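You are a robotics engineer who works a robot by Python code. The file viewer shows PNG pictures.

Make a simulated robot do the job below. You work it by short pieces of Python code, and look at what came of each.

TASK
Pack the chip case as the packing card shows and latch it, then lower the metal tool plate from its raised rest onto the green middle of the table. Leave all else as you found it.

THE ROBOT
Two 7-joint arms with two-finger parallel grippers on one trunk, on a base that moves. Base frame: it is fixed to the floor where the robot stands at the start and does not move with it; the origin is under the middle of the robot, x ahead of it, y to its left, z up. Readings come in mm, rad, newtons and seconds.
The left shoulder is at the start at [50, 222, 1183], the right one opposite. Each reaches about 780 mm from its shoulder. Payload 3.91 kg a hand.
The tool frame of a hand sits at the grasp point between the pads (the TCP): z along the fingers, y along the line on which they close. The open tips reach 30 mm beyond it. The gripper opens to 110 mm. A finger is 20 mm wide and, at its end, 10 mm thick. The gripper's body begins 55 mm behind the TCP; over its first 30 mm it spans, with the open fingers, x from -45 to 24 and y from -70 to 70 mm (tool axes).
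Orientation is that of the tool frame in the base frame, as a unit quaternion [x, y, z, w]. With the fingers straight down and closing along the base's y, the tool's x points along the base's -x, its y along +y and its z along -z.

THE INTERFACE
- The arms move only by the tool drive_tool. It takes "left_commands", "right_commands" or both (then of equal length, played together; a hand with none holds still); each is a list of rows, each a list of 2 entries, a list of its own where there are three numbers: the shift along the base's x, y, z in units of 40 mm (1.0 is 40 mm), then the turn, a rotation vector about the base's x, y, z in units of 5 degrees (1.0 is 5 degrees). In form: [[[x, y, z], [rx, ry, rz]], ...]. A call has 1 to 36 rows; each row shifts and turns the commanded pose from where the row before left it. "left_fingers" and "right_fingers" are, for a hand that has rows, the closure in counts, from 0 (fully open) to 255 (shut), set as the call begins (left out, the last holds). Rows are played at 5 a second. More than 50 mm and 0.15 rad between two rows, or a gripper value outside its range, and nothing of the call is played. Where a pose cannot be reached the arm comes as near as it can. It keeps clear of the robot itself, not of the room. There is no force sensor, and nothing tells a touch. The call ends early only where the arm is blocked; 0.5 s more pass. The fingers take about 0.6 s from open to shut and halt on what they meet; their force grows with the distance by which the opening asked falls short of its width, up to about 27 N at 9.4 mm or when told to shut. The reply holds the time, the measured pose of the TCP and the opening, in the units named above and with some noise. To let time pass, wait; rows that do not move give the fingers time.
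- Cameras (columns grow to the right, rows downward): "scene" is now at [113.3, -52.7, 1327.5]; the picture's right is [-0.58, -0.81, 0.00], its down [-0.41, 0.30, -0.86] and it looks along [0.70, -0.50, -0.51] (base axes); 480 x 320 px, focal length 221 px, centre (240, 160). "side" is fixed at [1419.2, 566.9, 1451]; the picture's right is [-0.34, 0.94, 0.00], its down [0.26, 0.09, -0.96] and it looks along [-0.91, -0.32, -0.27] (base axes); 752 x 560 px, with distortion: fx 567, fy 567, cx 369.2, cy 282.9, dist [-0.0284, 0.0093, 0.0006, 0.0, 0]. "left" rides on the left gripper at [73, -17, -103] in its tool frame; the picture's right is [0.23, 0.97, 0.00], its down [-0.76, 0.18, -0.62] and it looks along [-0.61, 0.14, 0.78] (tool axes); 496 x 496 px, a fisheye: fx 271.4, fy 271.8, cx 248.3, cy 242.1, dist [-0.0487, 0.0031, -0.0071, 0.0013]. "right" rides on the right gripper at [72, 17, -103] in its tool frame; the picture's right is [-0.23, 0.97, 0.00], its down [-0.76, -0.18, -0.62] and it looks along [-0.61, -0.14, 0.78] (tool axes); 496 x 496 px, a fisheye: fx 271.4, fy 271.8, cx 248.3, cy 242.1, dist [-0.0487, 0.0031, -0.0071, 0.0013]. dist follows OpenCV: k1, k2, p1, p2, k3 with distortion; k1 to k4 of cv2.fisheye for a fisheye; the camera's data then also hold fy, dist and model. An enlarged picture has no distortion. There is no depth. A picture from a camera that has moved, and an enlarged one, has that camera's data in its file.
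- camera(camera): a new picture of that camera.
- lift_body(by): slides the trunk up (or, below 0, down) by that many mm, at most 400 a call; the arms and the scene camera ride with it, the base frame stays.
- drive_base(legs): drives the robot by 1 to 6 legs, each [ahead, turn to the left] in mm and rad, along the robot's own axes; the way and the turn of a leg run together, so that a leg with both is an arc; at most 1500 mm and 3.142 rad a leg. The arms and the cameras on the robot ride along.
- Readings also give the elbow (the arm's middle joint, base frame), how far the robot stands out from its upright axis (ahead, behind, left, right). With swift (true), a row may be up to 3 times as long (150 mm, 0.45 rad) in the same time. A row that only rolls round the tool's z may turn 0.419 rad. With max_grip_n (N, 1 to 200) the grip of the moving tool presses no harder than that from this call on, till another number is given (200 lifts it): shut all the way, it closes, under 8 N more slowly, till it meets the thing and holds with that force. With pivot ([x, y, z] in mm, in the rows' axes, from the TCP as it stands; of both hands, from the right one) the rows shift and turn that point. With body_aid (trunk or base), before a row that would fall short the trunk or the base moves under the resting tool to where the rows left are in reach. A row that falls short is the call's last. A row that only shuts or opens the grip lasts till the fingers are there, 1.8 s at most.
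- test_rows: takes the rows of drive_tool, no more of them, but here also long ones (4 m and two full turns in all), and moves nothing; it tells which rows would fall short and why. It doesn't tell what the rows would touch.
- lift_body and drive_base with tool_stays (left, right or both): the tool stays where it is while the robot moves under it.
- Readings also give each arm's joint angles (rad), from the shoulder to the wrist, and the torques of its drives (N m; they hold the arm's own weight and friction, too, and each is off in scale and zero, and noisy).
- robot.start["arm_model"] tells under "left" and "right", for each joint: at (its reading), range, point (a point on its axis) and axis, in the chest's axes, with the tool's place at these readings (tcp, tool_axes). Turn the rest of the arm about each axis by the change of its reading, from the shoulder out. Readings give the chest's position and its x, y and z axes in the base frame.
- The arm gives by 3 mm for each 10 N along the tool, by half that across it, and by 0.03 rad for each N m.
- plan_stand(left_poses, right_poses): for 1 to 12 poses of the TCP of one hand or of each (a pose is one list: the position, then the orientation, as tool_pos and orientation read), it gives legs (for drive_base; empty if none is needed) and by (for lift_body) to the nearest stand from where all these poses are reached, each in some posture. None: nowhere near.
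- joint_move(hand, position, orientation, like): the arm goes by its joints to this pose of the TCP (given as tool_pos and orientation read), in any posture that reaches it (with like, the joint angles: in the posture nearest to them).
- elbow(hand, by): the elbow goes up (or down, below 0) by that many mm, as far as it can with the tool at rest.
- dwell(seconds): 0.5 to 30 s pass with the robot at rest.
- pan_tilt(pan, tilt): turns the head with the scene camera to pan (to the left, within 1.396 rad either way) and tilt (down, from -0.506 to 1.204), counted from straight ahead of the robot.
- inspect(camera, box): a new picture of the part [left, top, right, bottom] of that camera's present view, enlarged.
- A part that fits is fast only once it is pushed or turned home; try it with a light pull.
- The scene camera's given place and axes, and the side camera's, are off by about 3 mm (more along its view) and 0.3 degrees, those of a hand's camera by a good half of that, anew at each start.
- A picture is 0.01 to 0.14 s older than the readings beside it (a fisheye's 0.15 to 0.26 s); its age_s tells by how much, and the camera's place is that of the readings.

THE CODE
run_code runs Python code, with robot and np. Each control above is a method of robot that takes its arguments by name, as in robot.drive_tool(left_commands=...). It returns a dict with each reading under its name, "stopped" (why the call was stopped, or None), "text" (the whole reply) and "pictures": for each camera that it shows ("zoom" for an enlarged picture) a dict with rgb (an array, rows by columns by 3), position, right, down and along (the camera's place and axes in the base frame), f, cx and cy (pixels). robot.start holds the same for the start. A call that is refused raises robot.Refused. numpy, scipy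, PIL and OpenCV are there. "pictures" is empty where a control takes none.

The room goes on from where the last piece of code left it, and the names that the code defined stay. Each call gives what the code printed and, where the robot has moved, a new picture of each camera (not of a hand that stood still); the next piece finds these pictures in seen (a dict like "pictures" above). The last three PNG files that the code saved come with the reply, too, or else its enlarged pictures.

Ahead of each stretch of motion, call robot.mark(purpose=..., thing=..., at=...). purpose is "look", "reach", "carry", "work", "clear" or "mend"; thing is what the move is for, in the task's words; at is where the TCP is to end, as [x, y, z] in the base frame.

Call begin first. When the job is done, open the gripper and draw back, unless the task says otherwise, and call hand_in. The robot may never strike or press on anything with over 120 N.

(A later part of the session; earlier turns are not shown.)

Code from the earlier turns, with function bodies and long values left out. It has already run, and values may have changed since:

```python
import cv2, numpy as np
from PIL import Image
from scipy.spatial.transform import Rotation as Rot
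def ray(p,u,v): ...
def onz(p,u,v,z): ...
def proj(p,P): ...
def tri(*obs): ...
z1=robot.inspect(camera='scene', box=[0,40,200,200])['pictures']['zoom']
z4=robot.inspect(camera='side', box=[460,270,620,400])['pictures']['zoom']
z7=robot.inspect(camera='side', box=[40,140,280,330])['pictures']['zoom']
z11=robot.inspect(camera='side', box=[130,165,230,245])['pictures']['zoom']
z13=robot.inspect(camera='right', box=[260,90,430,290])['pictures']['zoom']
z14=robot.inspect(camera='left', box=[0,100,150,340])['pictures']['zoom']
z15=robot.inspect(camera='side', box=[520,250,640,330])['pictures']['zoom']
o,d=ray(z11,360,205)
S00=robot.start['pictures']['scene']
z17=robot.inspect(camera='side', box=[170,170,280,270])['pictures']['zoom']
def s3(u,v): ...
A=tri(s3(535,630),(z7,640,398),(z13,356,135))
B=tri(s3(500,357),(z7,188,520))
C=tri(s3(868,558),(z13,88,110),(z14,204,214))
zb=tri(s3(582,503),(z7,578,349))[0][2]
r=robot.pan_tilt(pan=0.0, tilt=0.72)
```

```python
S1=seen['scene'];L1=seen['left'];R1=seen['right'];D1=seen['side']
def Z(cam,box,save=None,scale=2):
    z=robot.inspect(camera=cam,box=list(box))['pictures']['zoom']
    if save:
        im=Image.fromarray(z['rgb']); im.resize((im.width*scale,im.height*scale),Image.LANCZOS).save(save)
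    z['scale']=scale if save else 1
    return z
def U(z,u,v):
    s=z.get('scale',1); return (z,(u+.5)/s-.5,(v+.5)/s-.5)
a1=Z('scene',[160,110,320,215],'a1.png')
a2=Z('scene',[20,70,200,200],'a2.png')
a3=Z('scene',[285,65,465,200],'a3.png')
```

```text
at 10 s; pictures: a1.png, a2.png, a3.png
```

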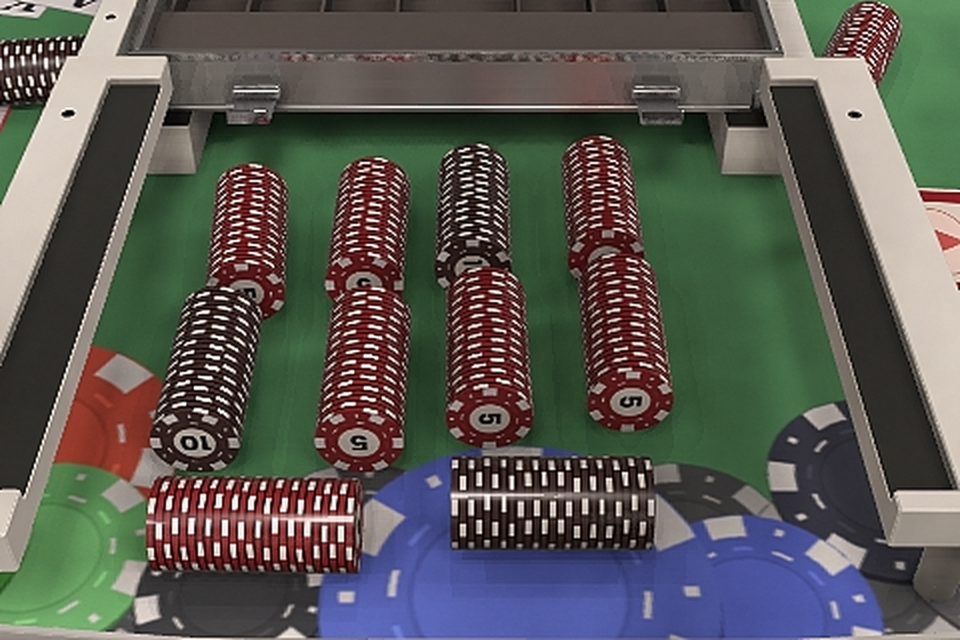

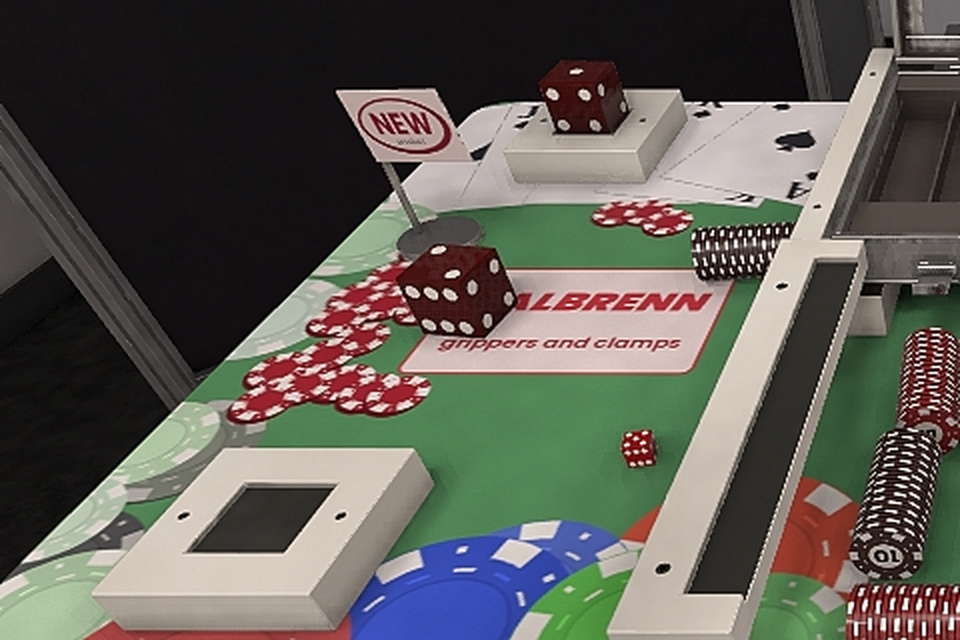

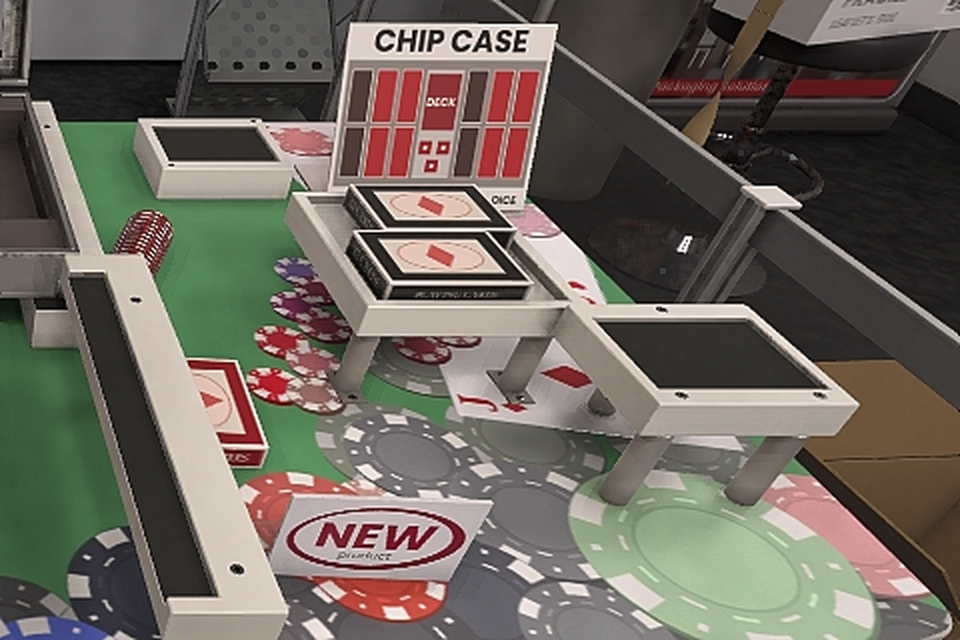

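```python
b1=Z('right',[170,140,350,295],'b1.png')
b2=Z('left',[270,150,440,300],'b2.png')
b3=Z('scene',[175,70,305,140],'b3.png')
```

```text
at 10 s; pictures: b1.png, b2.png, b3.png
```

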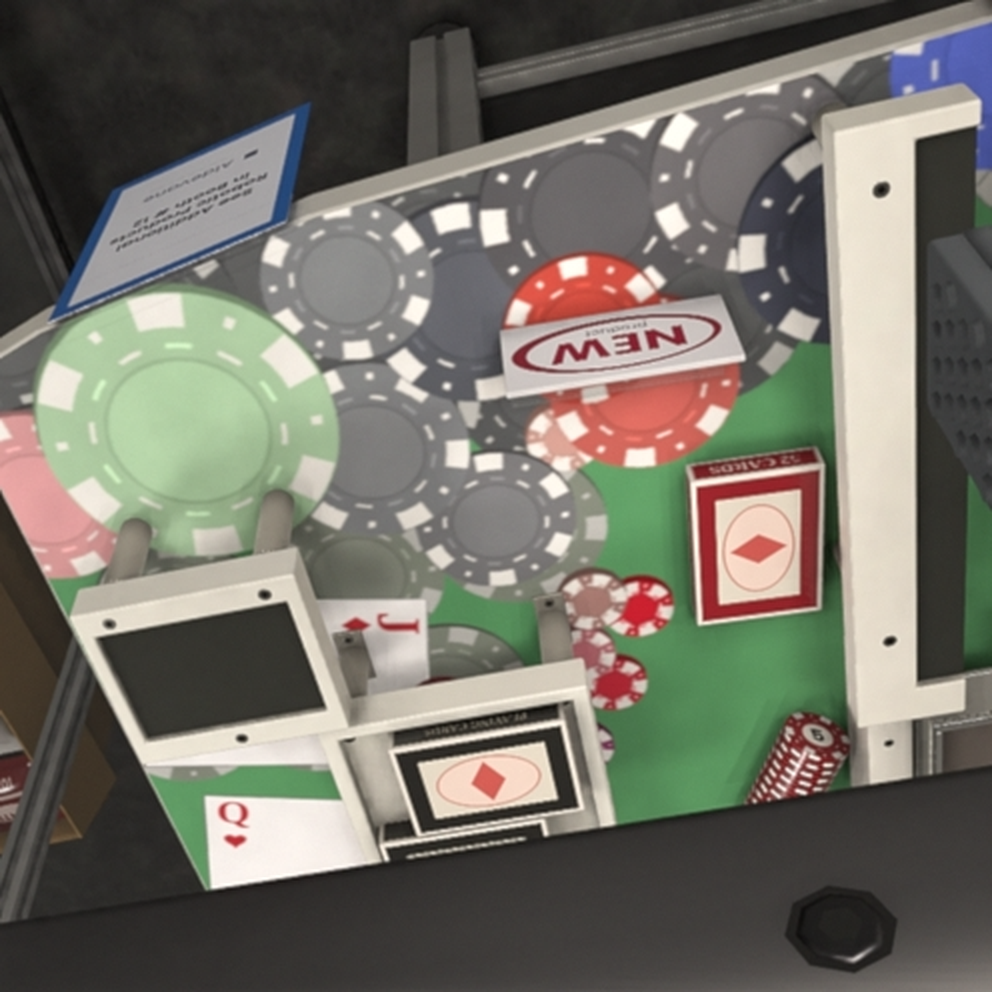

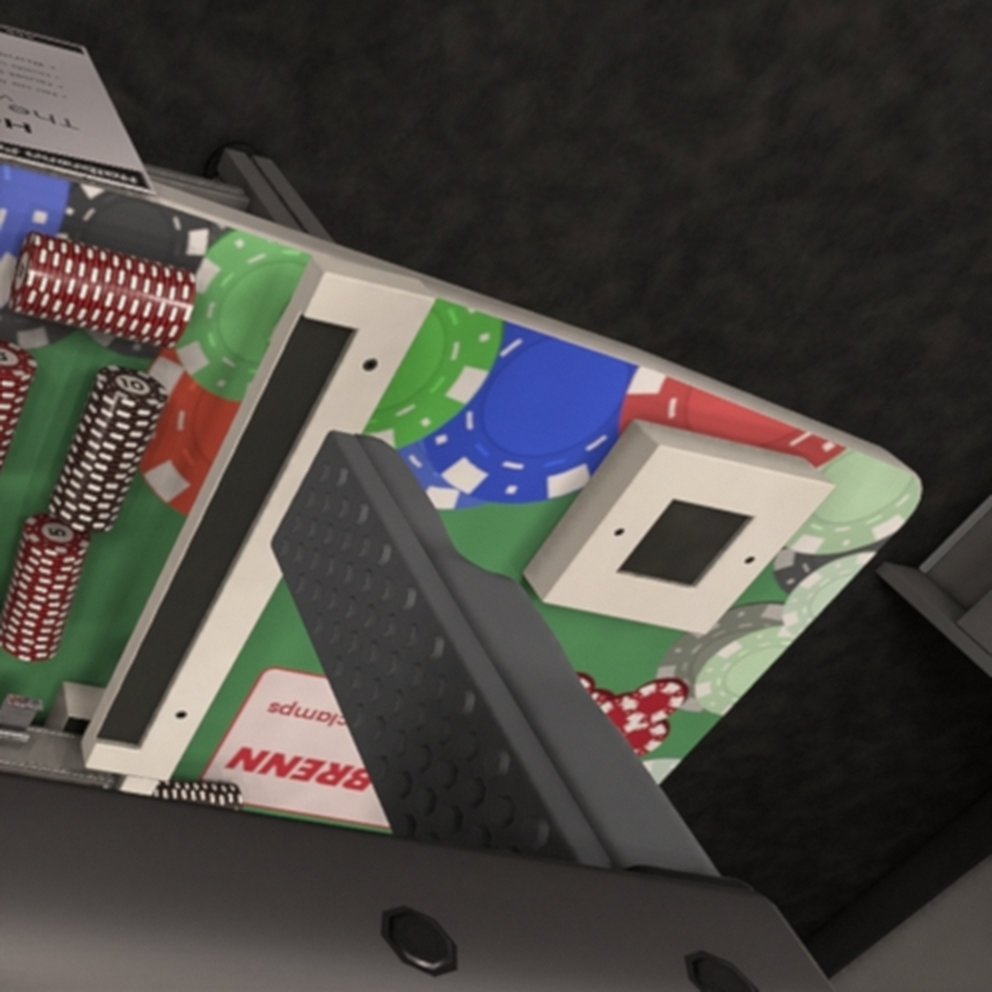

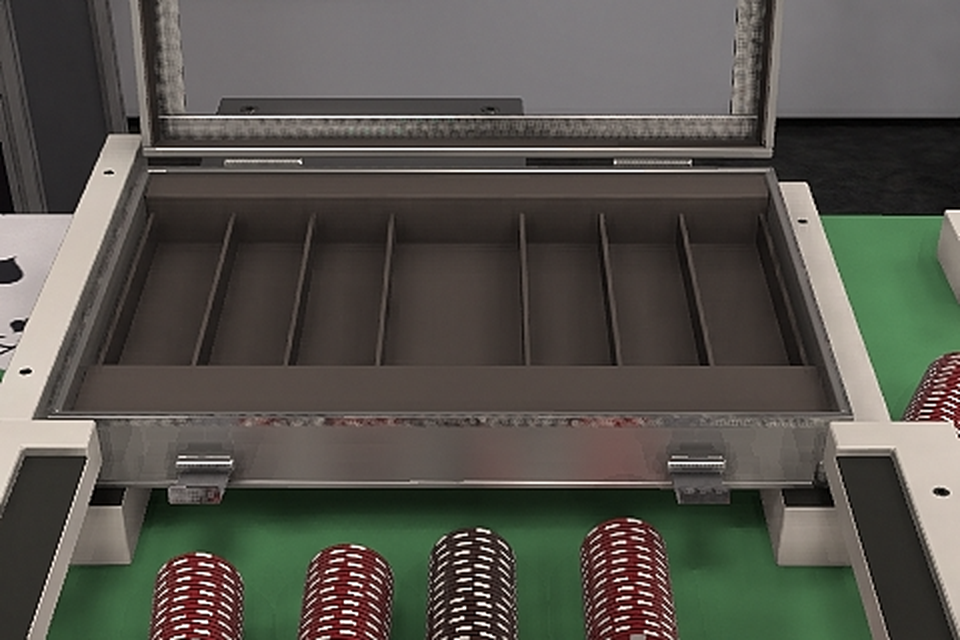

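```python
c1=Z('side',[600,285,725,360],'c1.png',scale=2)
c2=Z('left',[140,130,330,290],'c2.png')
c3=Z('right',[400,120,496,290],'c3.png')
```

```text
at 10 s; pictures: c1.png, c2.png, c3.png
```

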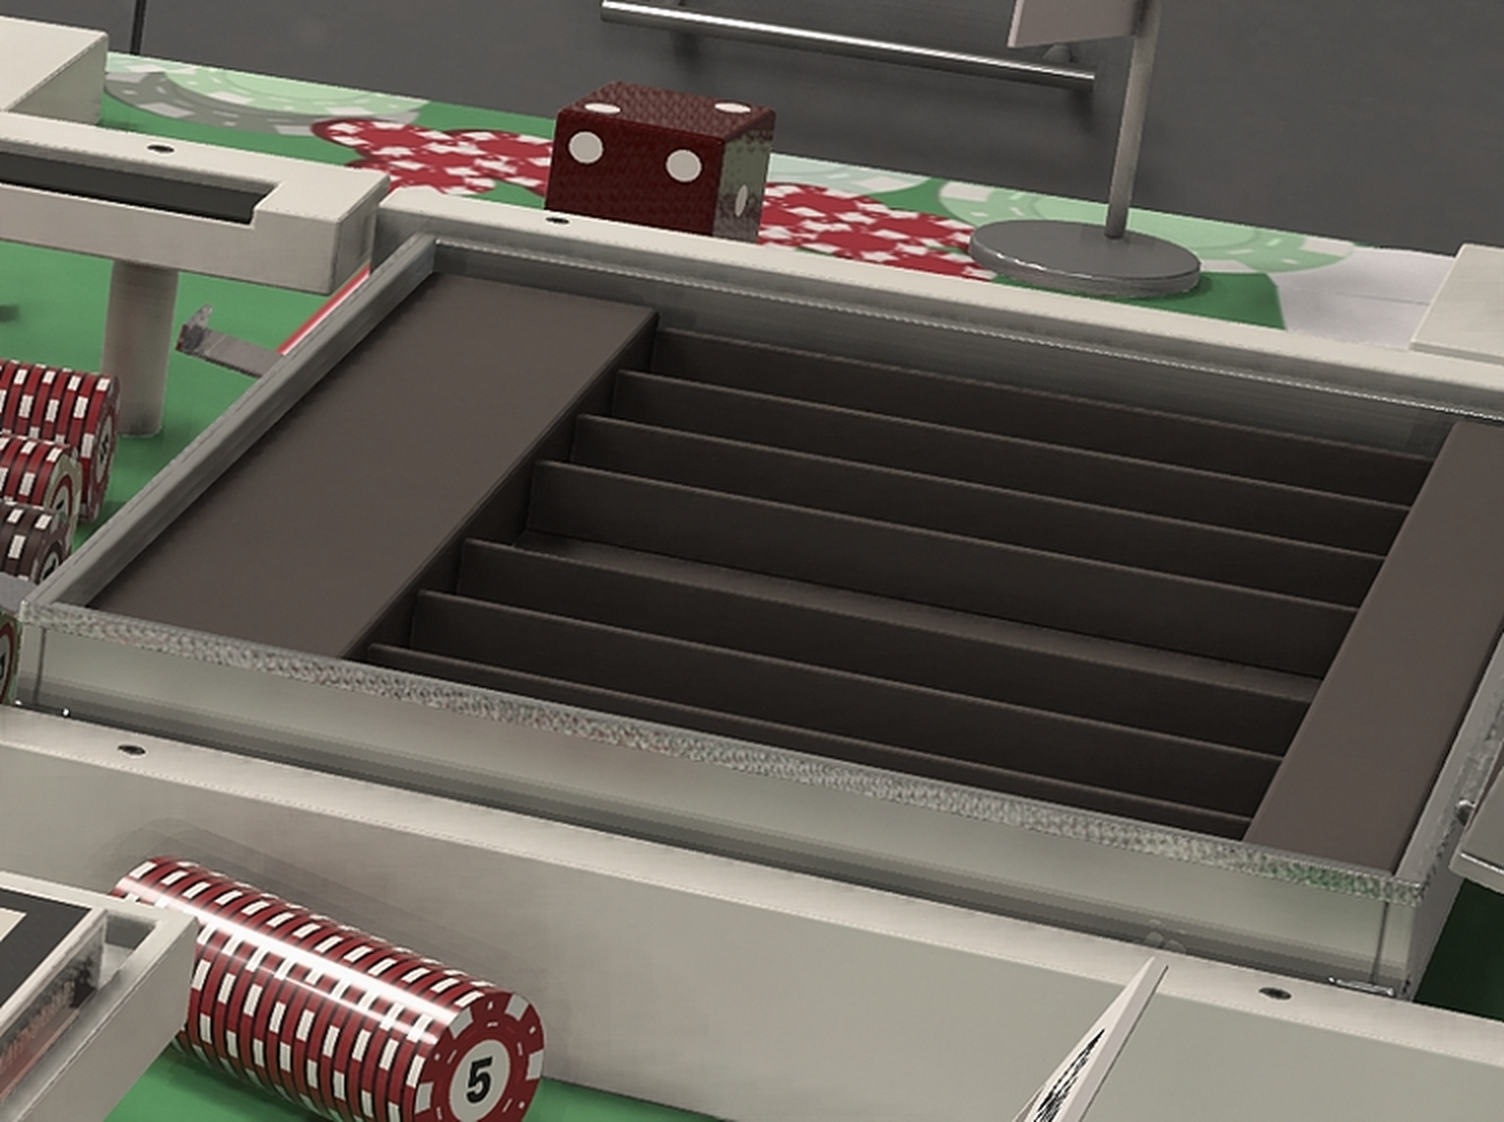

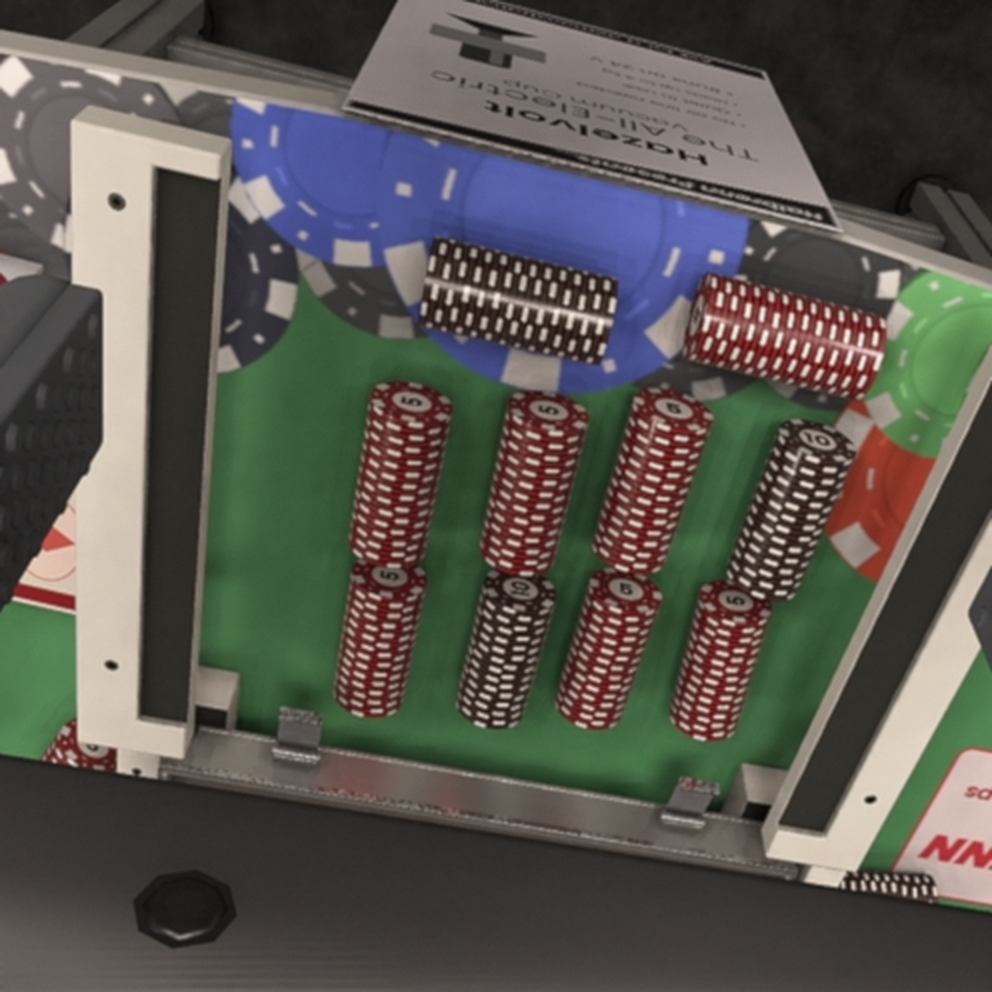

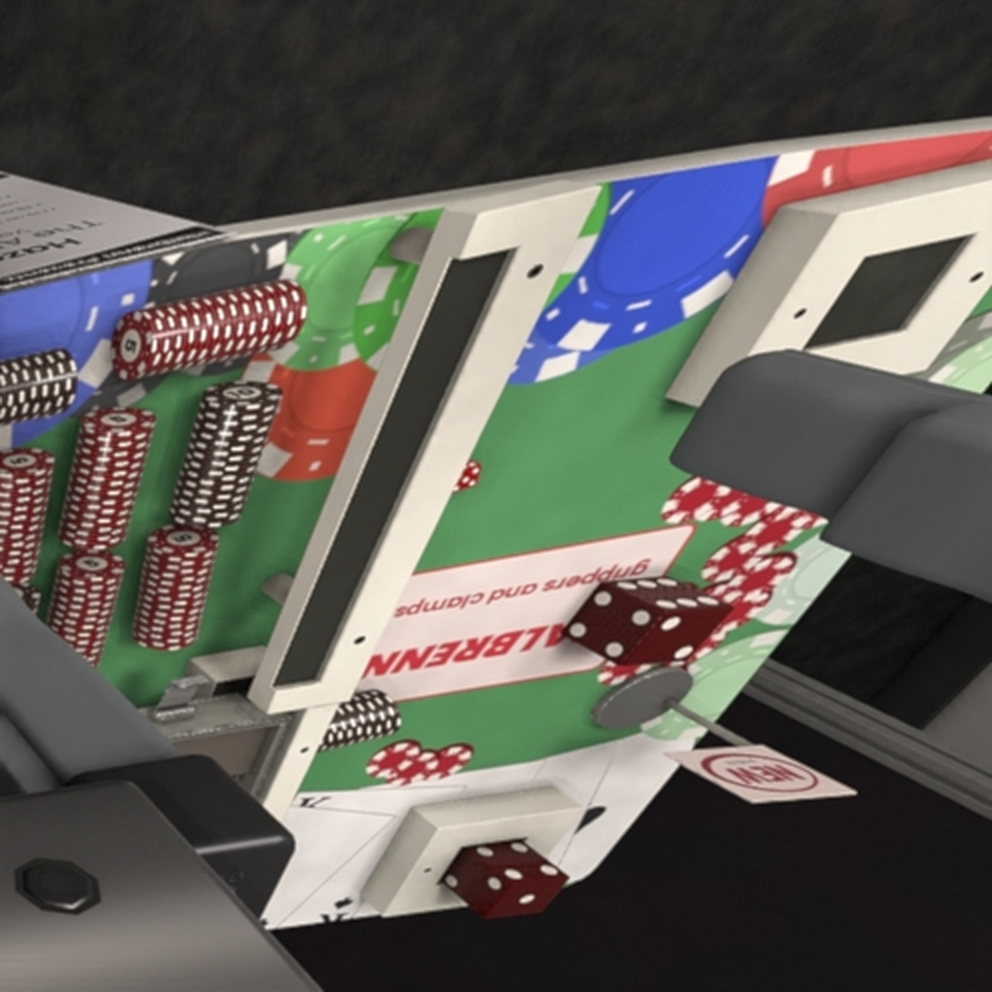

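```python
d1=Z('scene',[50,110,130,163],'d1.png')
d2=Z('scene',[110,85,190,138],'d2.png')
d3=Z('scene',[295,100,375,160],'d3.png')
```

```text
at 10 s; pictures: d1.png, d2.png, d3.png
```

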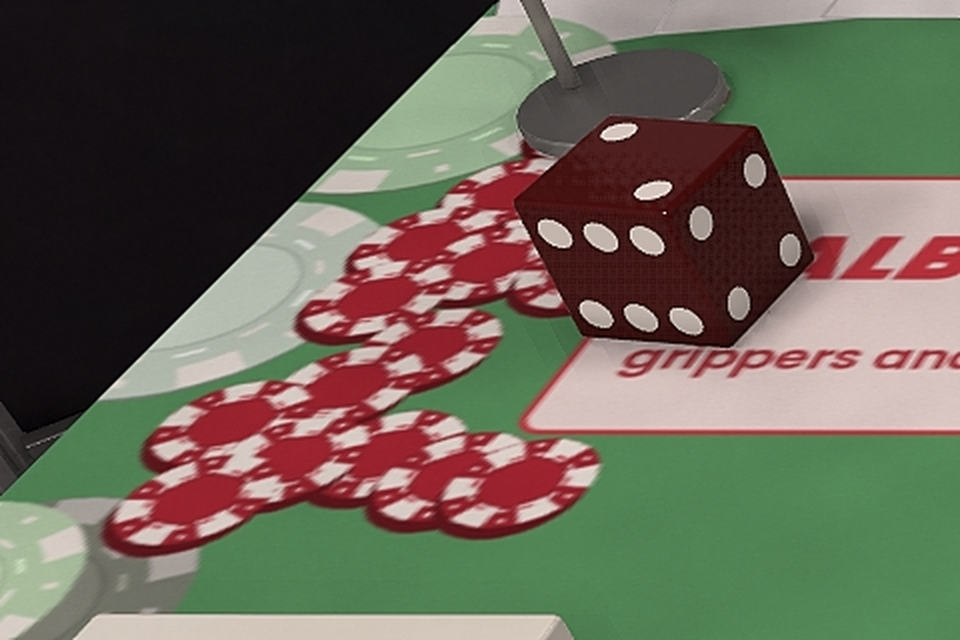

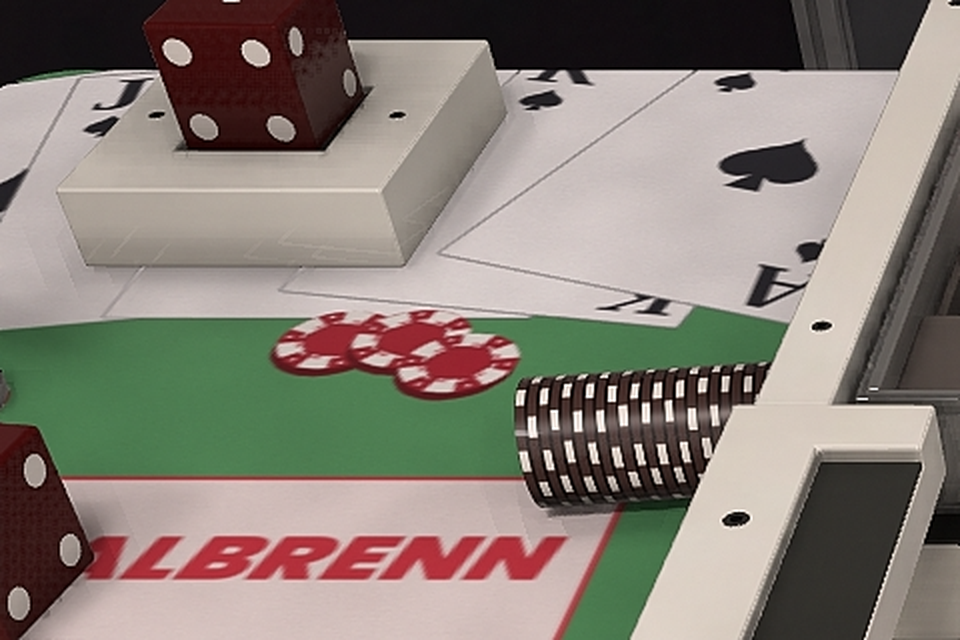

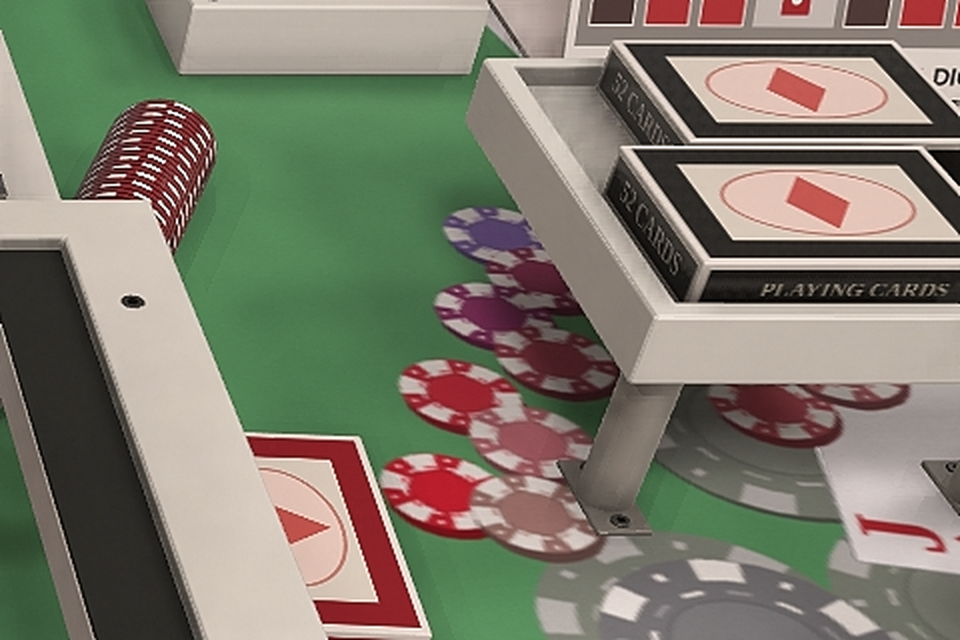

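```python
TH=1.268; O=np.array([-497.,-2.,0.])
RT=Rot.from_euler('z',TH).as_matrix()
def toT(P): return (np.array(P,float)-O)@RT
def toB(P): return np.array(P,float)@RT.T+O
def T3(*obs):
    X,e=tri(*obs); return np.round(toT(X),1),e
def TZ(ob,z): return np.round(toT(onz(*ob,z)),1)
print('cams',toT(S1['position']),toT(L1['position']),toT(R1['position']),toT(D1['position']))
print('case FL top',T3(U(b3,48,417),U(c1,430,234)))
print('case FR top',T3(U(b3,851,417),U(c1,20,604),U(c2,160,770)))
print('case BR top',T3(U(b3,776,169),U(c1,1423,888)))
print('front block back-left',T3(U(b3,90,365),U(c1,657,309)))
print('L rail far screw',T3(U(a1,67,113),U(c1,160,148),U(c2,870,799),U(c3,360,639)))
print('L rail near screw',T3(U(a2,663,569),U(b2,370,364),U(c3,535,270),(z15,150,196)))
print('R rail far screw',T3(U(a1,854,114),U(c2,111,664),U(b1,889,640),(z4,517,216)))
print('R rail near screw',T3(U(a3,236,569),U(c2,117,201),U(b1,881,189),(z4,179,149)))
print('L support screw',T3(U(b3,25,371),U(c1,557,219),U(c3,304,749)))
print('R support far screw',T3(U(b3,802,220),U(c1,1275,993)))
print('small die top',T3(U(a2,638,436),(z15,484,321)))
print('deck corner FR top',T3(U(a3,265,445),U(b1,686,478)))
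print('deck corner BR top',T3(U(a3,236,360),U(b1,697,625)))
print('tray foot screw',T3(U(d3,620,521),U(b1,548,603)))
print('J diamond',T3(U(a3,513,408),U(b1,355,625),(z4,325,483)))
print('big diamond',T3(U(a3,567,377),(z4,345,537)))
print('roll end label 5 (front right)',T3(U(a1,629,401),U(c2,410,401)))
print('roll end label 5 (front 3)',T3(U(a1,489,417),U(c2,546,409)))
print('roll end label 5 (front 2)',T3(U(a1,358,441),U(c2,674,408)))
print('roll end label 10 (front 1)',T3(U(a1,196,441),U(c2,816,439)))
```

```text
cams [ 124.649    0.072 1310.8  ] [ 267.608  -53.433 1415.8  ] [ 233.289 -313.812 1450.7  ] [ 1114.411 -1659.385  1451.   ]
case FL top (array([763.9, 193.3, 931.1]), [1.0, 1.0])
case FR top (array([ 758.5, -163.7,  932.1]), [3.0, 2.0, 1.6])
case BR top (array([1030. , -168. ,  933.4]), [1.9, 1.9])
front block back-left (array([821.7, 185.7, 924.2]), [1.9, 1.9])
L rail far screw (array([688.9, 209.2, 937.8]), [4.2, 1.6, 2.4, 2.7])
L rail near screw (array([458.1, 210. , 937.3]), [2.8, 2.0, 2.6, 1.9])
R rail far screw (array([ 686.5, -186.6,  939.1]), [4.0, 2.2, 2.5, 1.5])
R rail near screw (array([ 458.3, -185.6,  938.5]), [3.4, 1.7, 2.2, 1.8])
L support screw (array([789.8, 208.7, 936.5]), [3.7, 1.2, 3.5])
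R support far screw (array([1009.8, -182.9,  911.3]), [2.8, 2.8])
small die top (array([624.1, 293.1, 875.4]), [1.4, 1.4])
deck corner FR top (array([ 611.7, -265.5,  881. ]), [5.3, 5.3])
deck corner BR top (array([ 702.4, -271.4,  881.8]), [2.8, 2.8])
tray foot screw (array([ 680.4, -348. ,  866.7]), [2.5, 2.5])
J diamond (array([ 678. , -457.4,  858.8]), [2.9, 3.1, 0.7])
big diamond (array([ 713.6, -513. ,  860. ]), [1.8, 1.8])
roll end label 5 (front right) (array([537. , -66. , 891.3]), [0.7, 0.7])
roll end label 5 (front 3) (array([526.3,  -4.4, 892.2]), [1.0, 1.0])
roll end label 5 (front 2) (array([512. ,  52.1, 892.5]), [0.4, 0.4])
roll end label 10 (front 1) (array([512.2, 121.2, 892.2]), [0.6, 0.6])
at 10 s; pictures: none, as the robot has not moved
```

```python
e1=Z('side',[300,250,560,540],'e1.png')
e2=Z('scene',[110,190,370,300],'e2.png')
e3=Z('scene',[170,0,310,95],'e3.png')
```

```text
at 10 s; pictures: e1.png, e2.png, e3.png
```

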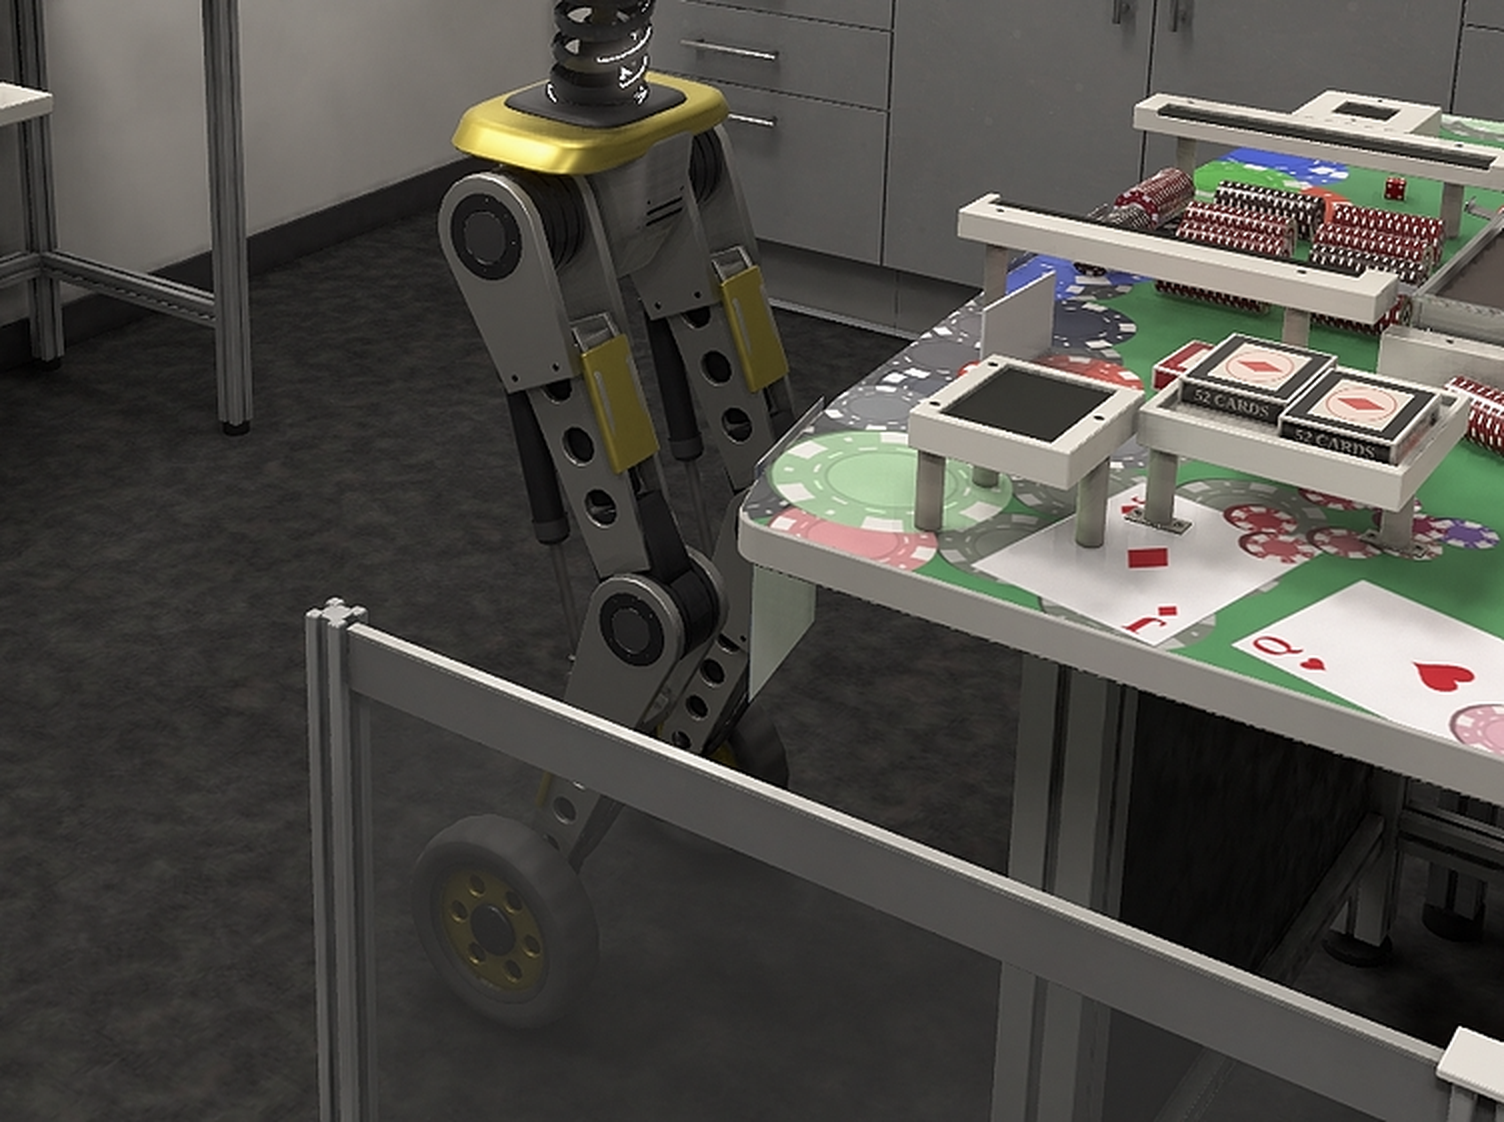

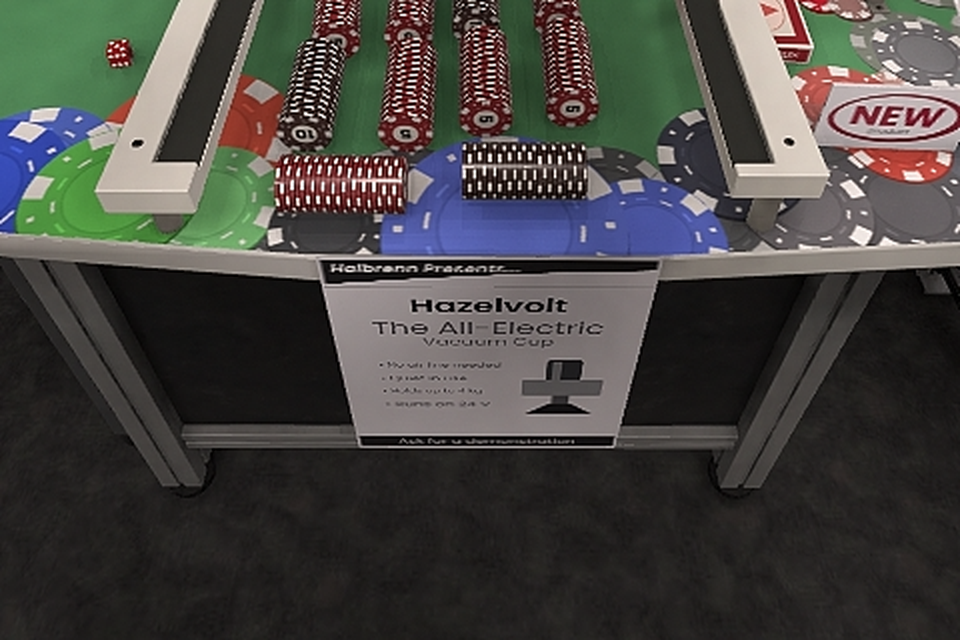

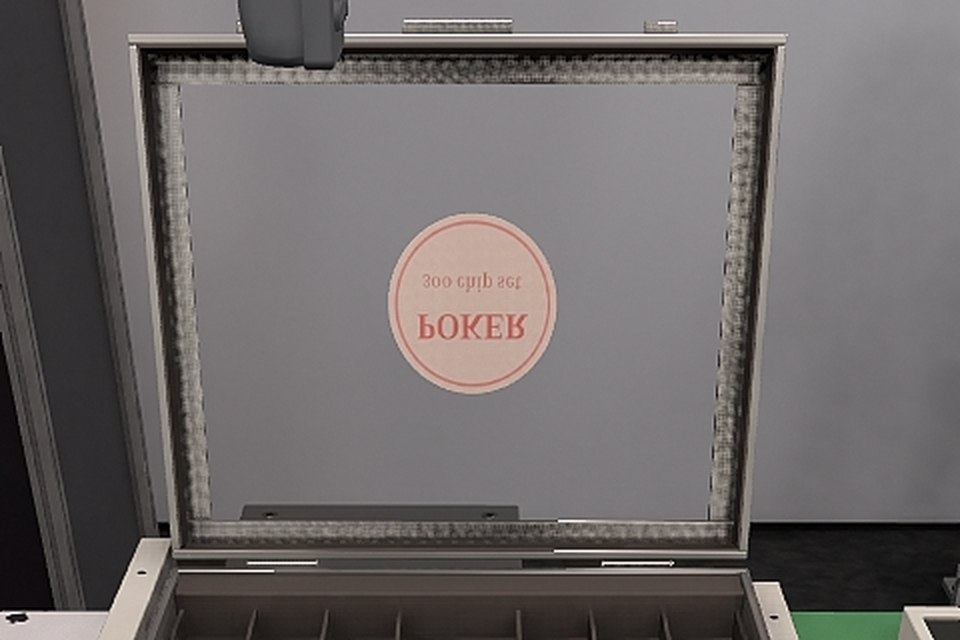

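```python
def TP(ob,axis,val):
    o,d=ray(*ob); o=toT(o); d=d@RT
    return np.round(o+d*(val-o[axis])/d[axis],1)
print('hip centre',TP(U(e1,487,235),1,-165),'knee c',TP(U(e1,633,630),1,-150),'wheel c',TP(U(e1,493,930),1,-150))
print('knee front',TP(U(e1,686,630),1,-150), 'pelvis front', TP(U(e1,590,172),1,-150),TP(U(e1,728,112),1,140))
print('thigh cover',TP(U(e1,628,335),1,-85),TP(U(e1,657,452),1,-85))
print('table edge',[TZ(U(e2,u,v),860) for u,v in [(0,235),(170,244),(317,256),(490,257),(660,255),(950,243)]])
print('poster bottom',T3(U(e2,616,447),U(c2,400,0)),T3(U(e2,357,447),U(c2,767,72)))
print('poster top',T3(U(e2,661,258),U(c2,343,107)),T3(U(e2,317,258),U(c2,839,230)))
print('leg foot',TZ(U(e2,733,490),30),TZ(U(e2,190,490),30), TZ(U(e2,480,445),100))
print('lid TL',T3(U(e3,129,37),(z1,177,45)),'TR',T3(U(e3,787,37),(z1,360,49)))
print('lid BL',T3(U(e3,172,552),(z1,197,180)),'BR',T3(U(e3,748,552),(z1,364,192)))
print('tab',T3(U(e3,403,20),(z1,251,42)),T3(U(e3,513,20),(z1,279,42)))
print('catch',T3(U(e3,660,22),(z1,320,44)))
```

```text
hip centre [ -48.3 -165.   808.8] knee c [ 109.3 -150.   451.6] wheel c [ -55.8 -150.    56.5]
knee front [ 166.9 -150.   470.8] pelvis front [  55.7 -150.   884.8] [ 19.8 140.  869.7]
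thigh cover [ 55.1 -85.  710.2] [ 89.6 -85.  601.5]
table edge [array([450.4, 319.1, 860. ]), array([443.4, 204.3, 860. ]), array([434.1, 106.3, 860. ]), array([433.4,  -5.9, 860. ]), array([ 435. , -116.3,  860. ]), array([ 444.4, -308.7,  860. ])]
poster bottom (array([ 445.1, -122.9,  545.9]), [0.6, 0.6]) (array([422.5, 104.3, 598.8]), [0.8, 0.8])
poster top (array([ 422.1, -112.9,  875.4]), [0.3, 0.3]) (array([423.6, 102.4, 872.9]), [0.6, 0.6])
leg foot [ 599.3 -371.2   30. ] [599.  427.6  30. ] [634.4   1.  100. ]
lid TL (array([1098.8,  189.9, 1200.1]), [0.7, 0.7]) TR (array([1118.5, -168.2, 1197.2]), [1.5, 1.5])
lid BL (array([1030.9,  191. ,  946.5]), [0.5, 0.5]) BR (array([1039.7, -167. ,  939.1]), [3.2, 3.2])
tab (array([1109.2,   42.4, 1206.5]), [0.8, 0.8]) (array([1104.3,  -17. , 1207.5]), [0.3, 0.3])
catch (array([1106. ,  -96.5, 1205.8]), [1.0, 1.0])
at 10 s; pictures: none, as the robot has not moved
```

```python
robot.mark(purpose="reach", thing="chip case", at=list(toB([610,-38,1312])))
r=robot.drive_base(legs=[[270,0]])
print(r['stopped'])
r=robot.pan_tilt(pan=0.0, tilt=0.95)
print(r['text']); print(toT([*r['robot x, y, heading'][:2],0]), toT(r['chest position']))
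```

```text
None
t: 17.5
left_tool_pos: [-278.4, 573.5, 1313.4]
left_orientation: [-0.594, 0.805, -0.001, 0.0]
left_gripper_width: 109.9
left_joint angles: [2.292, 0.049, -1.396, 1.218, 2.224, -1.958, 1.372]
left_joint torques: [8.39, 4.55, 3.86, -1.21, -0.1, 0.01, 0.12]
left_elbow: [-539.9, 585.6, 1381.4]
right_tool_pos: [-7.2, 454.6, 1347.1]
right_orientation: [-0.592, 0.806, 0.001, 0.001]
right_gripper_width: 109.9
right_joint angles: [0.024, 2.398, 0.527, 1.529, 2.47, -1.97, 0.382]
right_joint torques: [4.6, 6.96, 2.49, -3.01, -0.01, -0.05, -0.06]
right_elbow: [2.2, 196.2, 1409.0]
trunk travel left (down, up): [-425.0, 57.0]
robot x, y, heading: [-413.9, 256.2, 1.271]
stands out: [385.0, 293.0, 293.0, 488.0]
chest position: [-414.7, 258.8, 1182.6]
chest axes: [[0.2977, 0.9547, 0.0], [-0.9547, 0.2977, 0.0], [0.0, 0.0, 1.0]]
head pan, tilt: [0.002, 0.805]
cut short: leg 1
[271.233  -2.327   0.   ] [ 273.476   -0.788 1182.6  ]
at 17 s; pictures: scene, right, left, side
```

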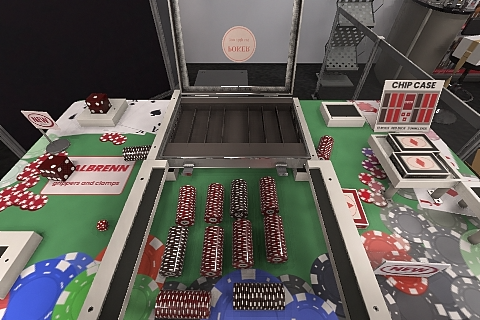

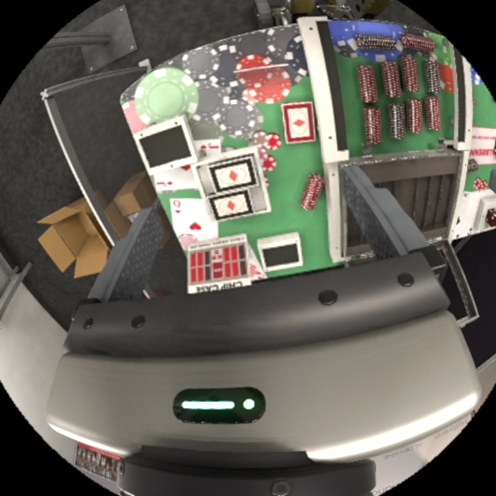

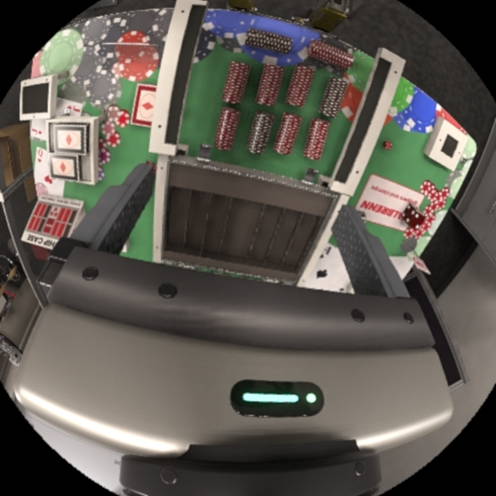

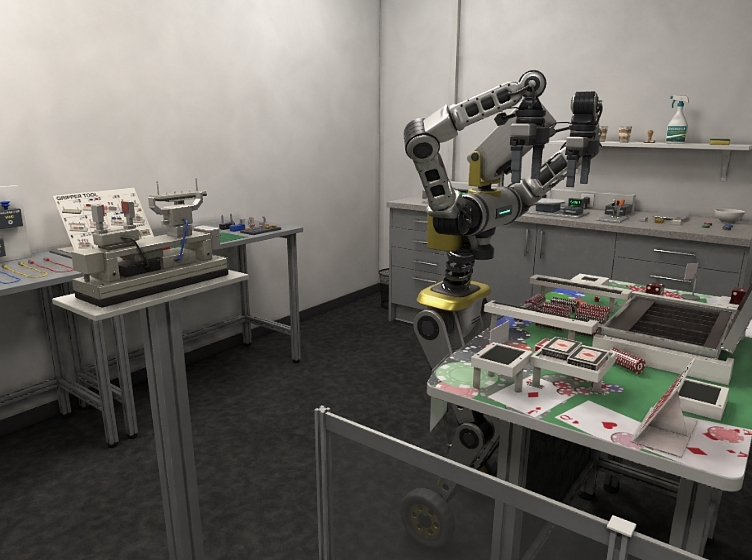

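```python
S2=seen['scene'];L2=seen['left'];R2=seen['right']
f1=Z('left',[330,80,480,280],'f1.png')
f2=Z('left',[150,140,350,295],'f2.png')
f3=Z('right',[180,90,350,290],'f3.png')
```

```text
at 17 s; pictures: f1.png, f2.png, f3.png
```

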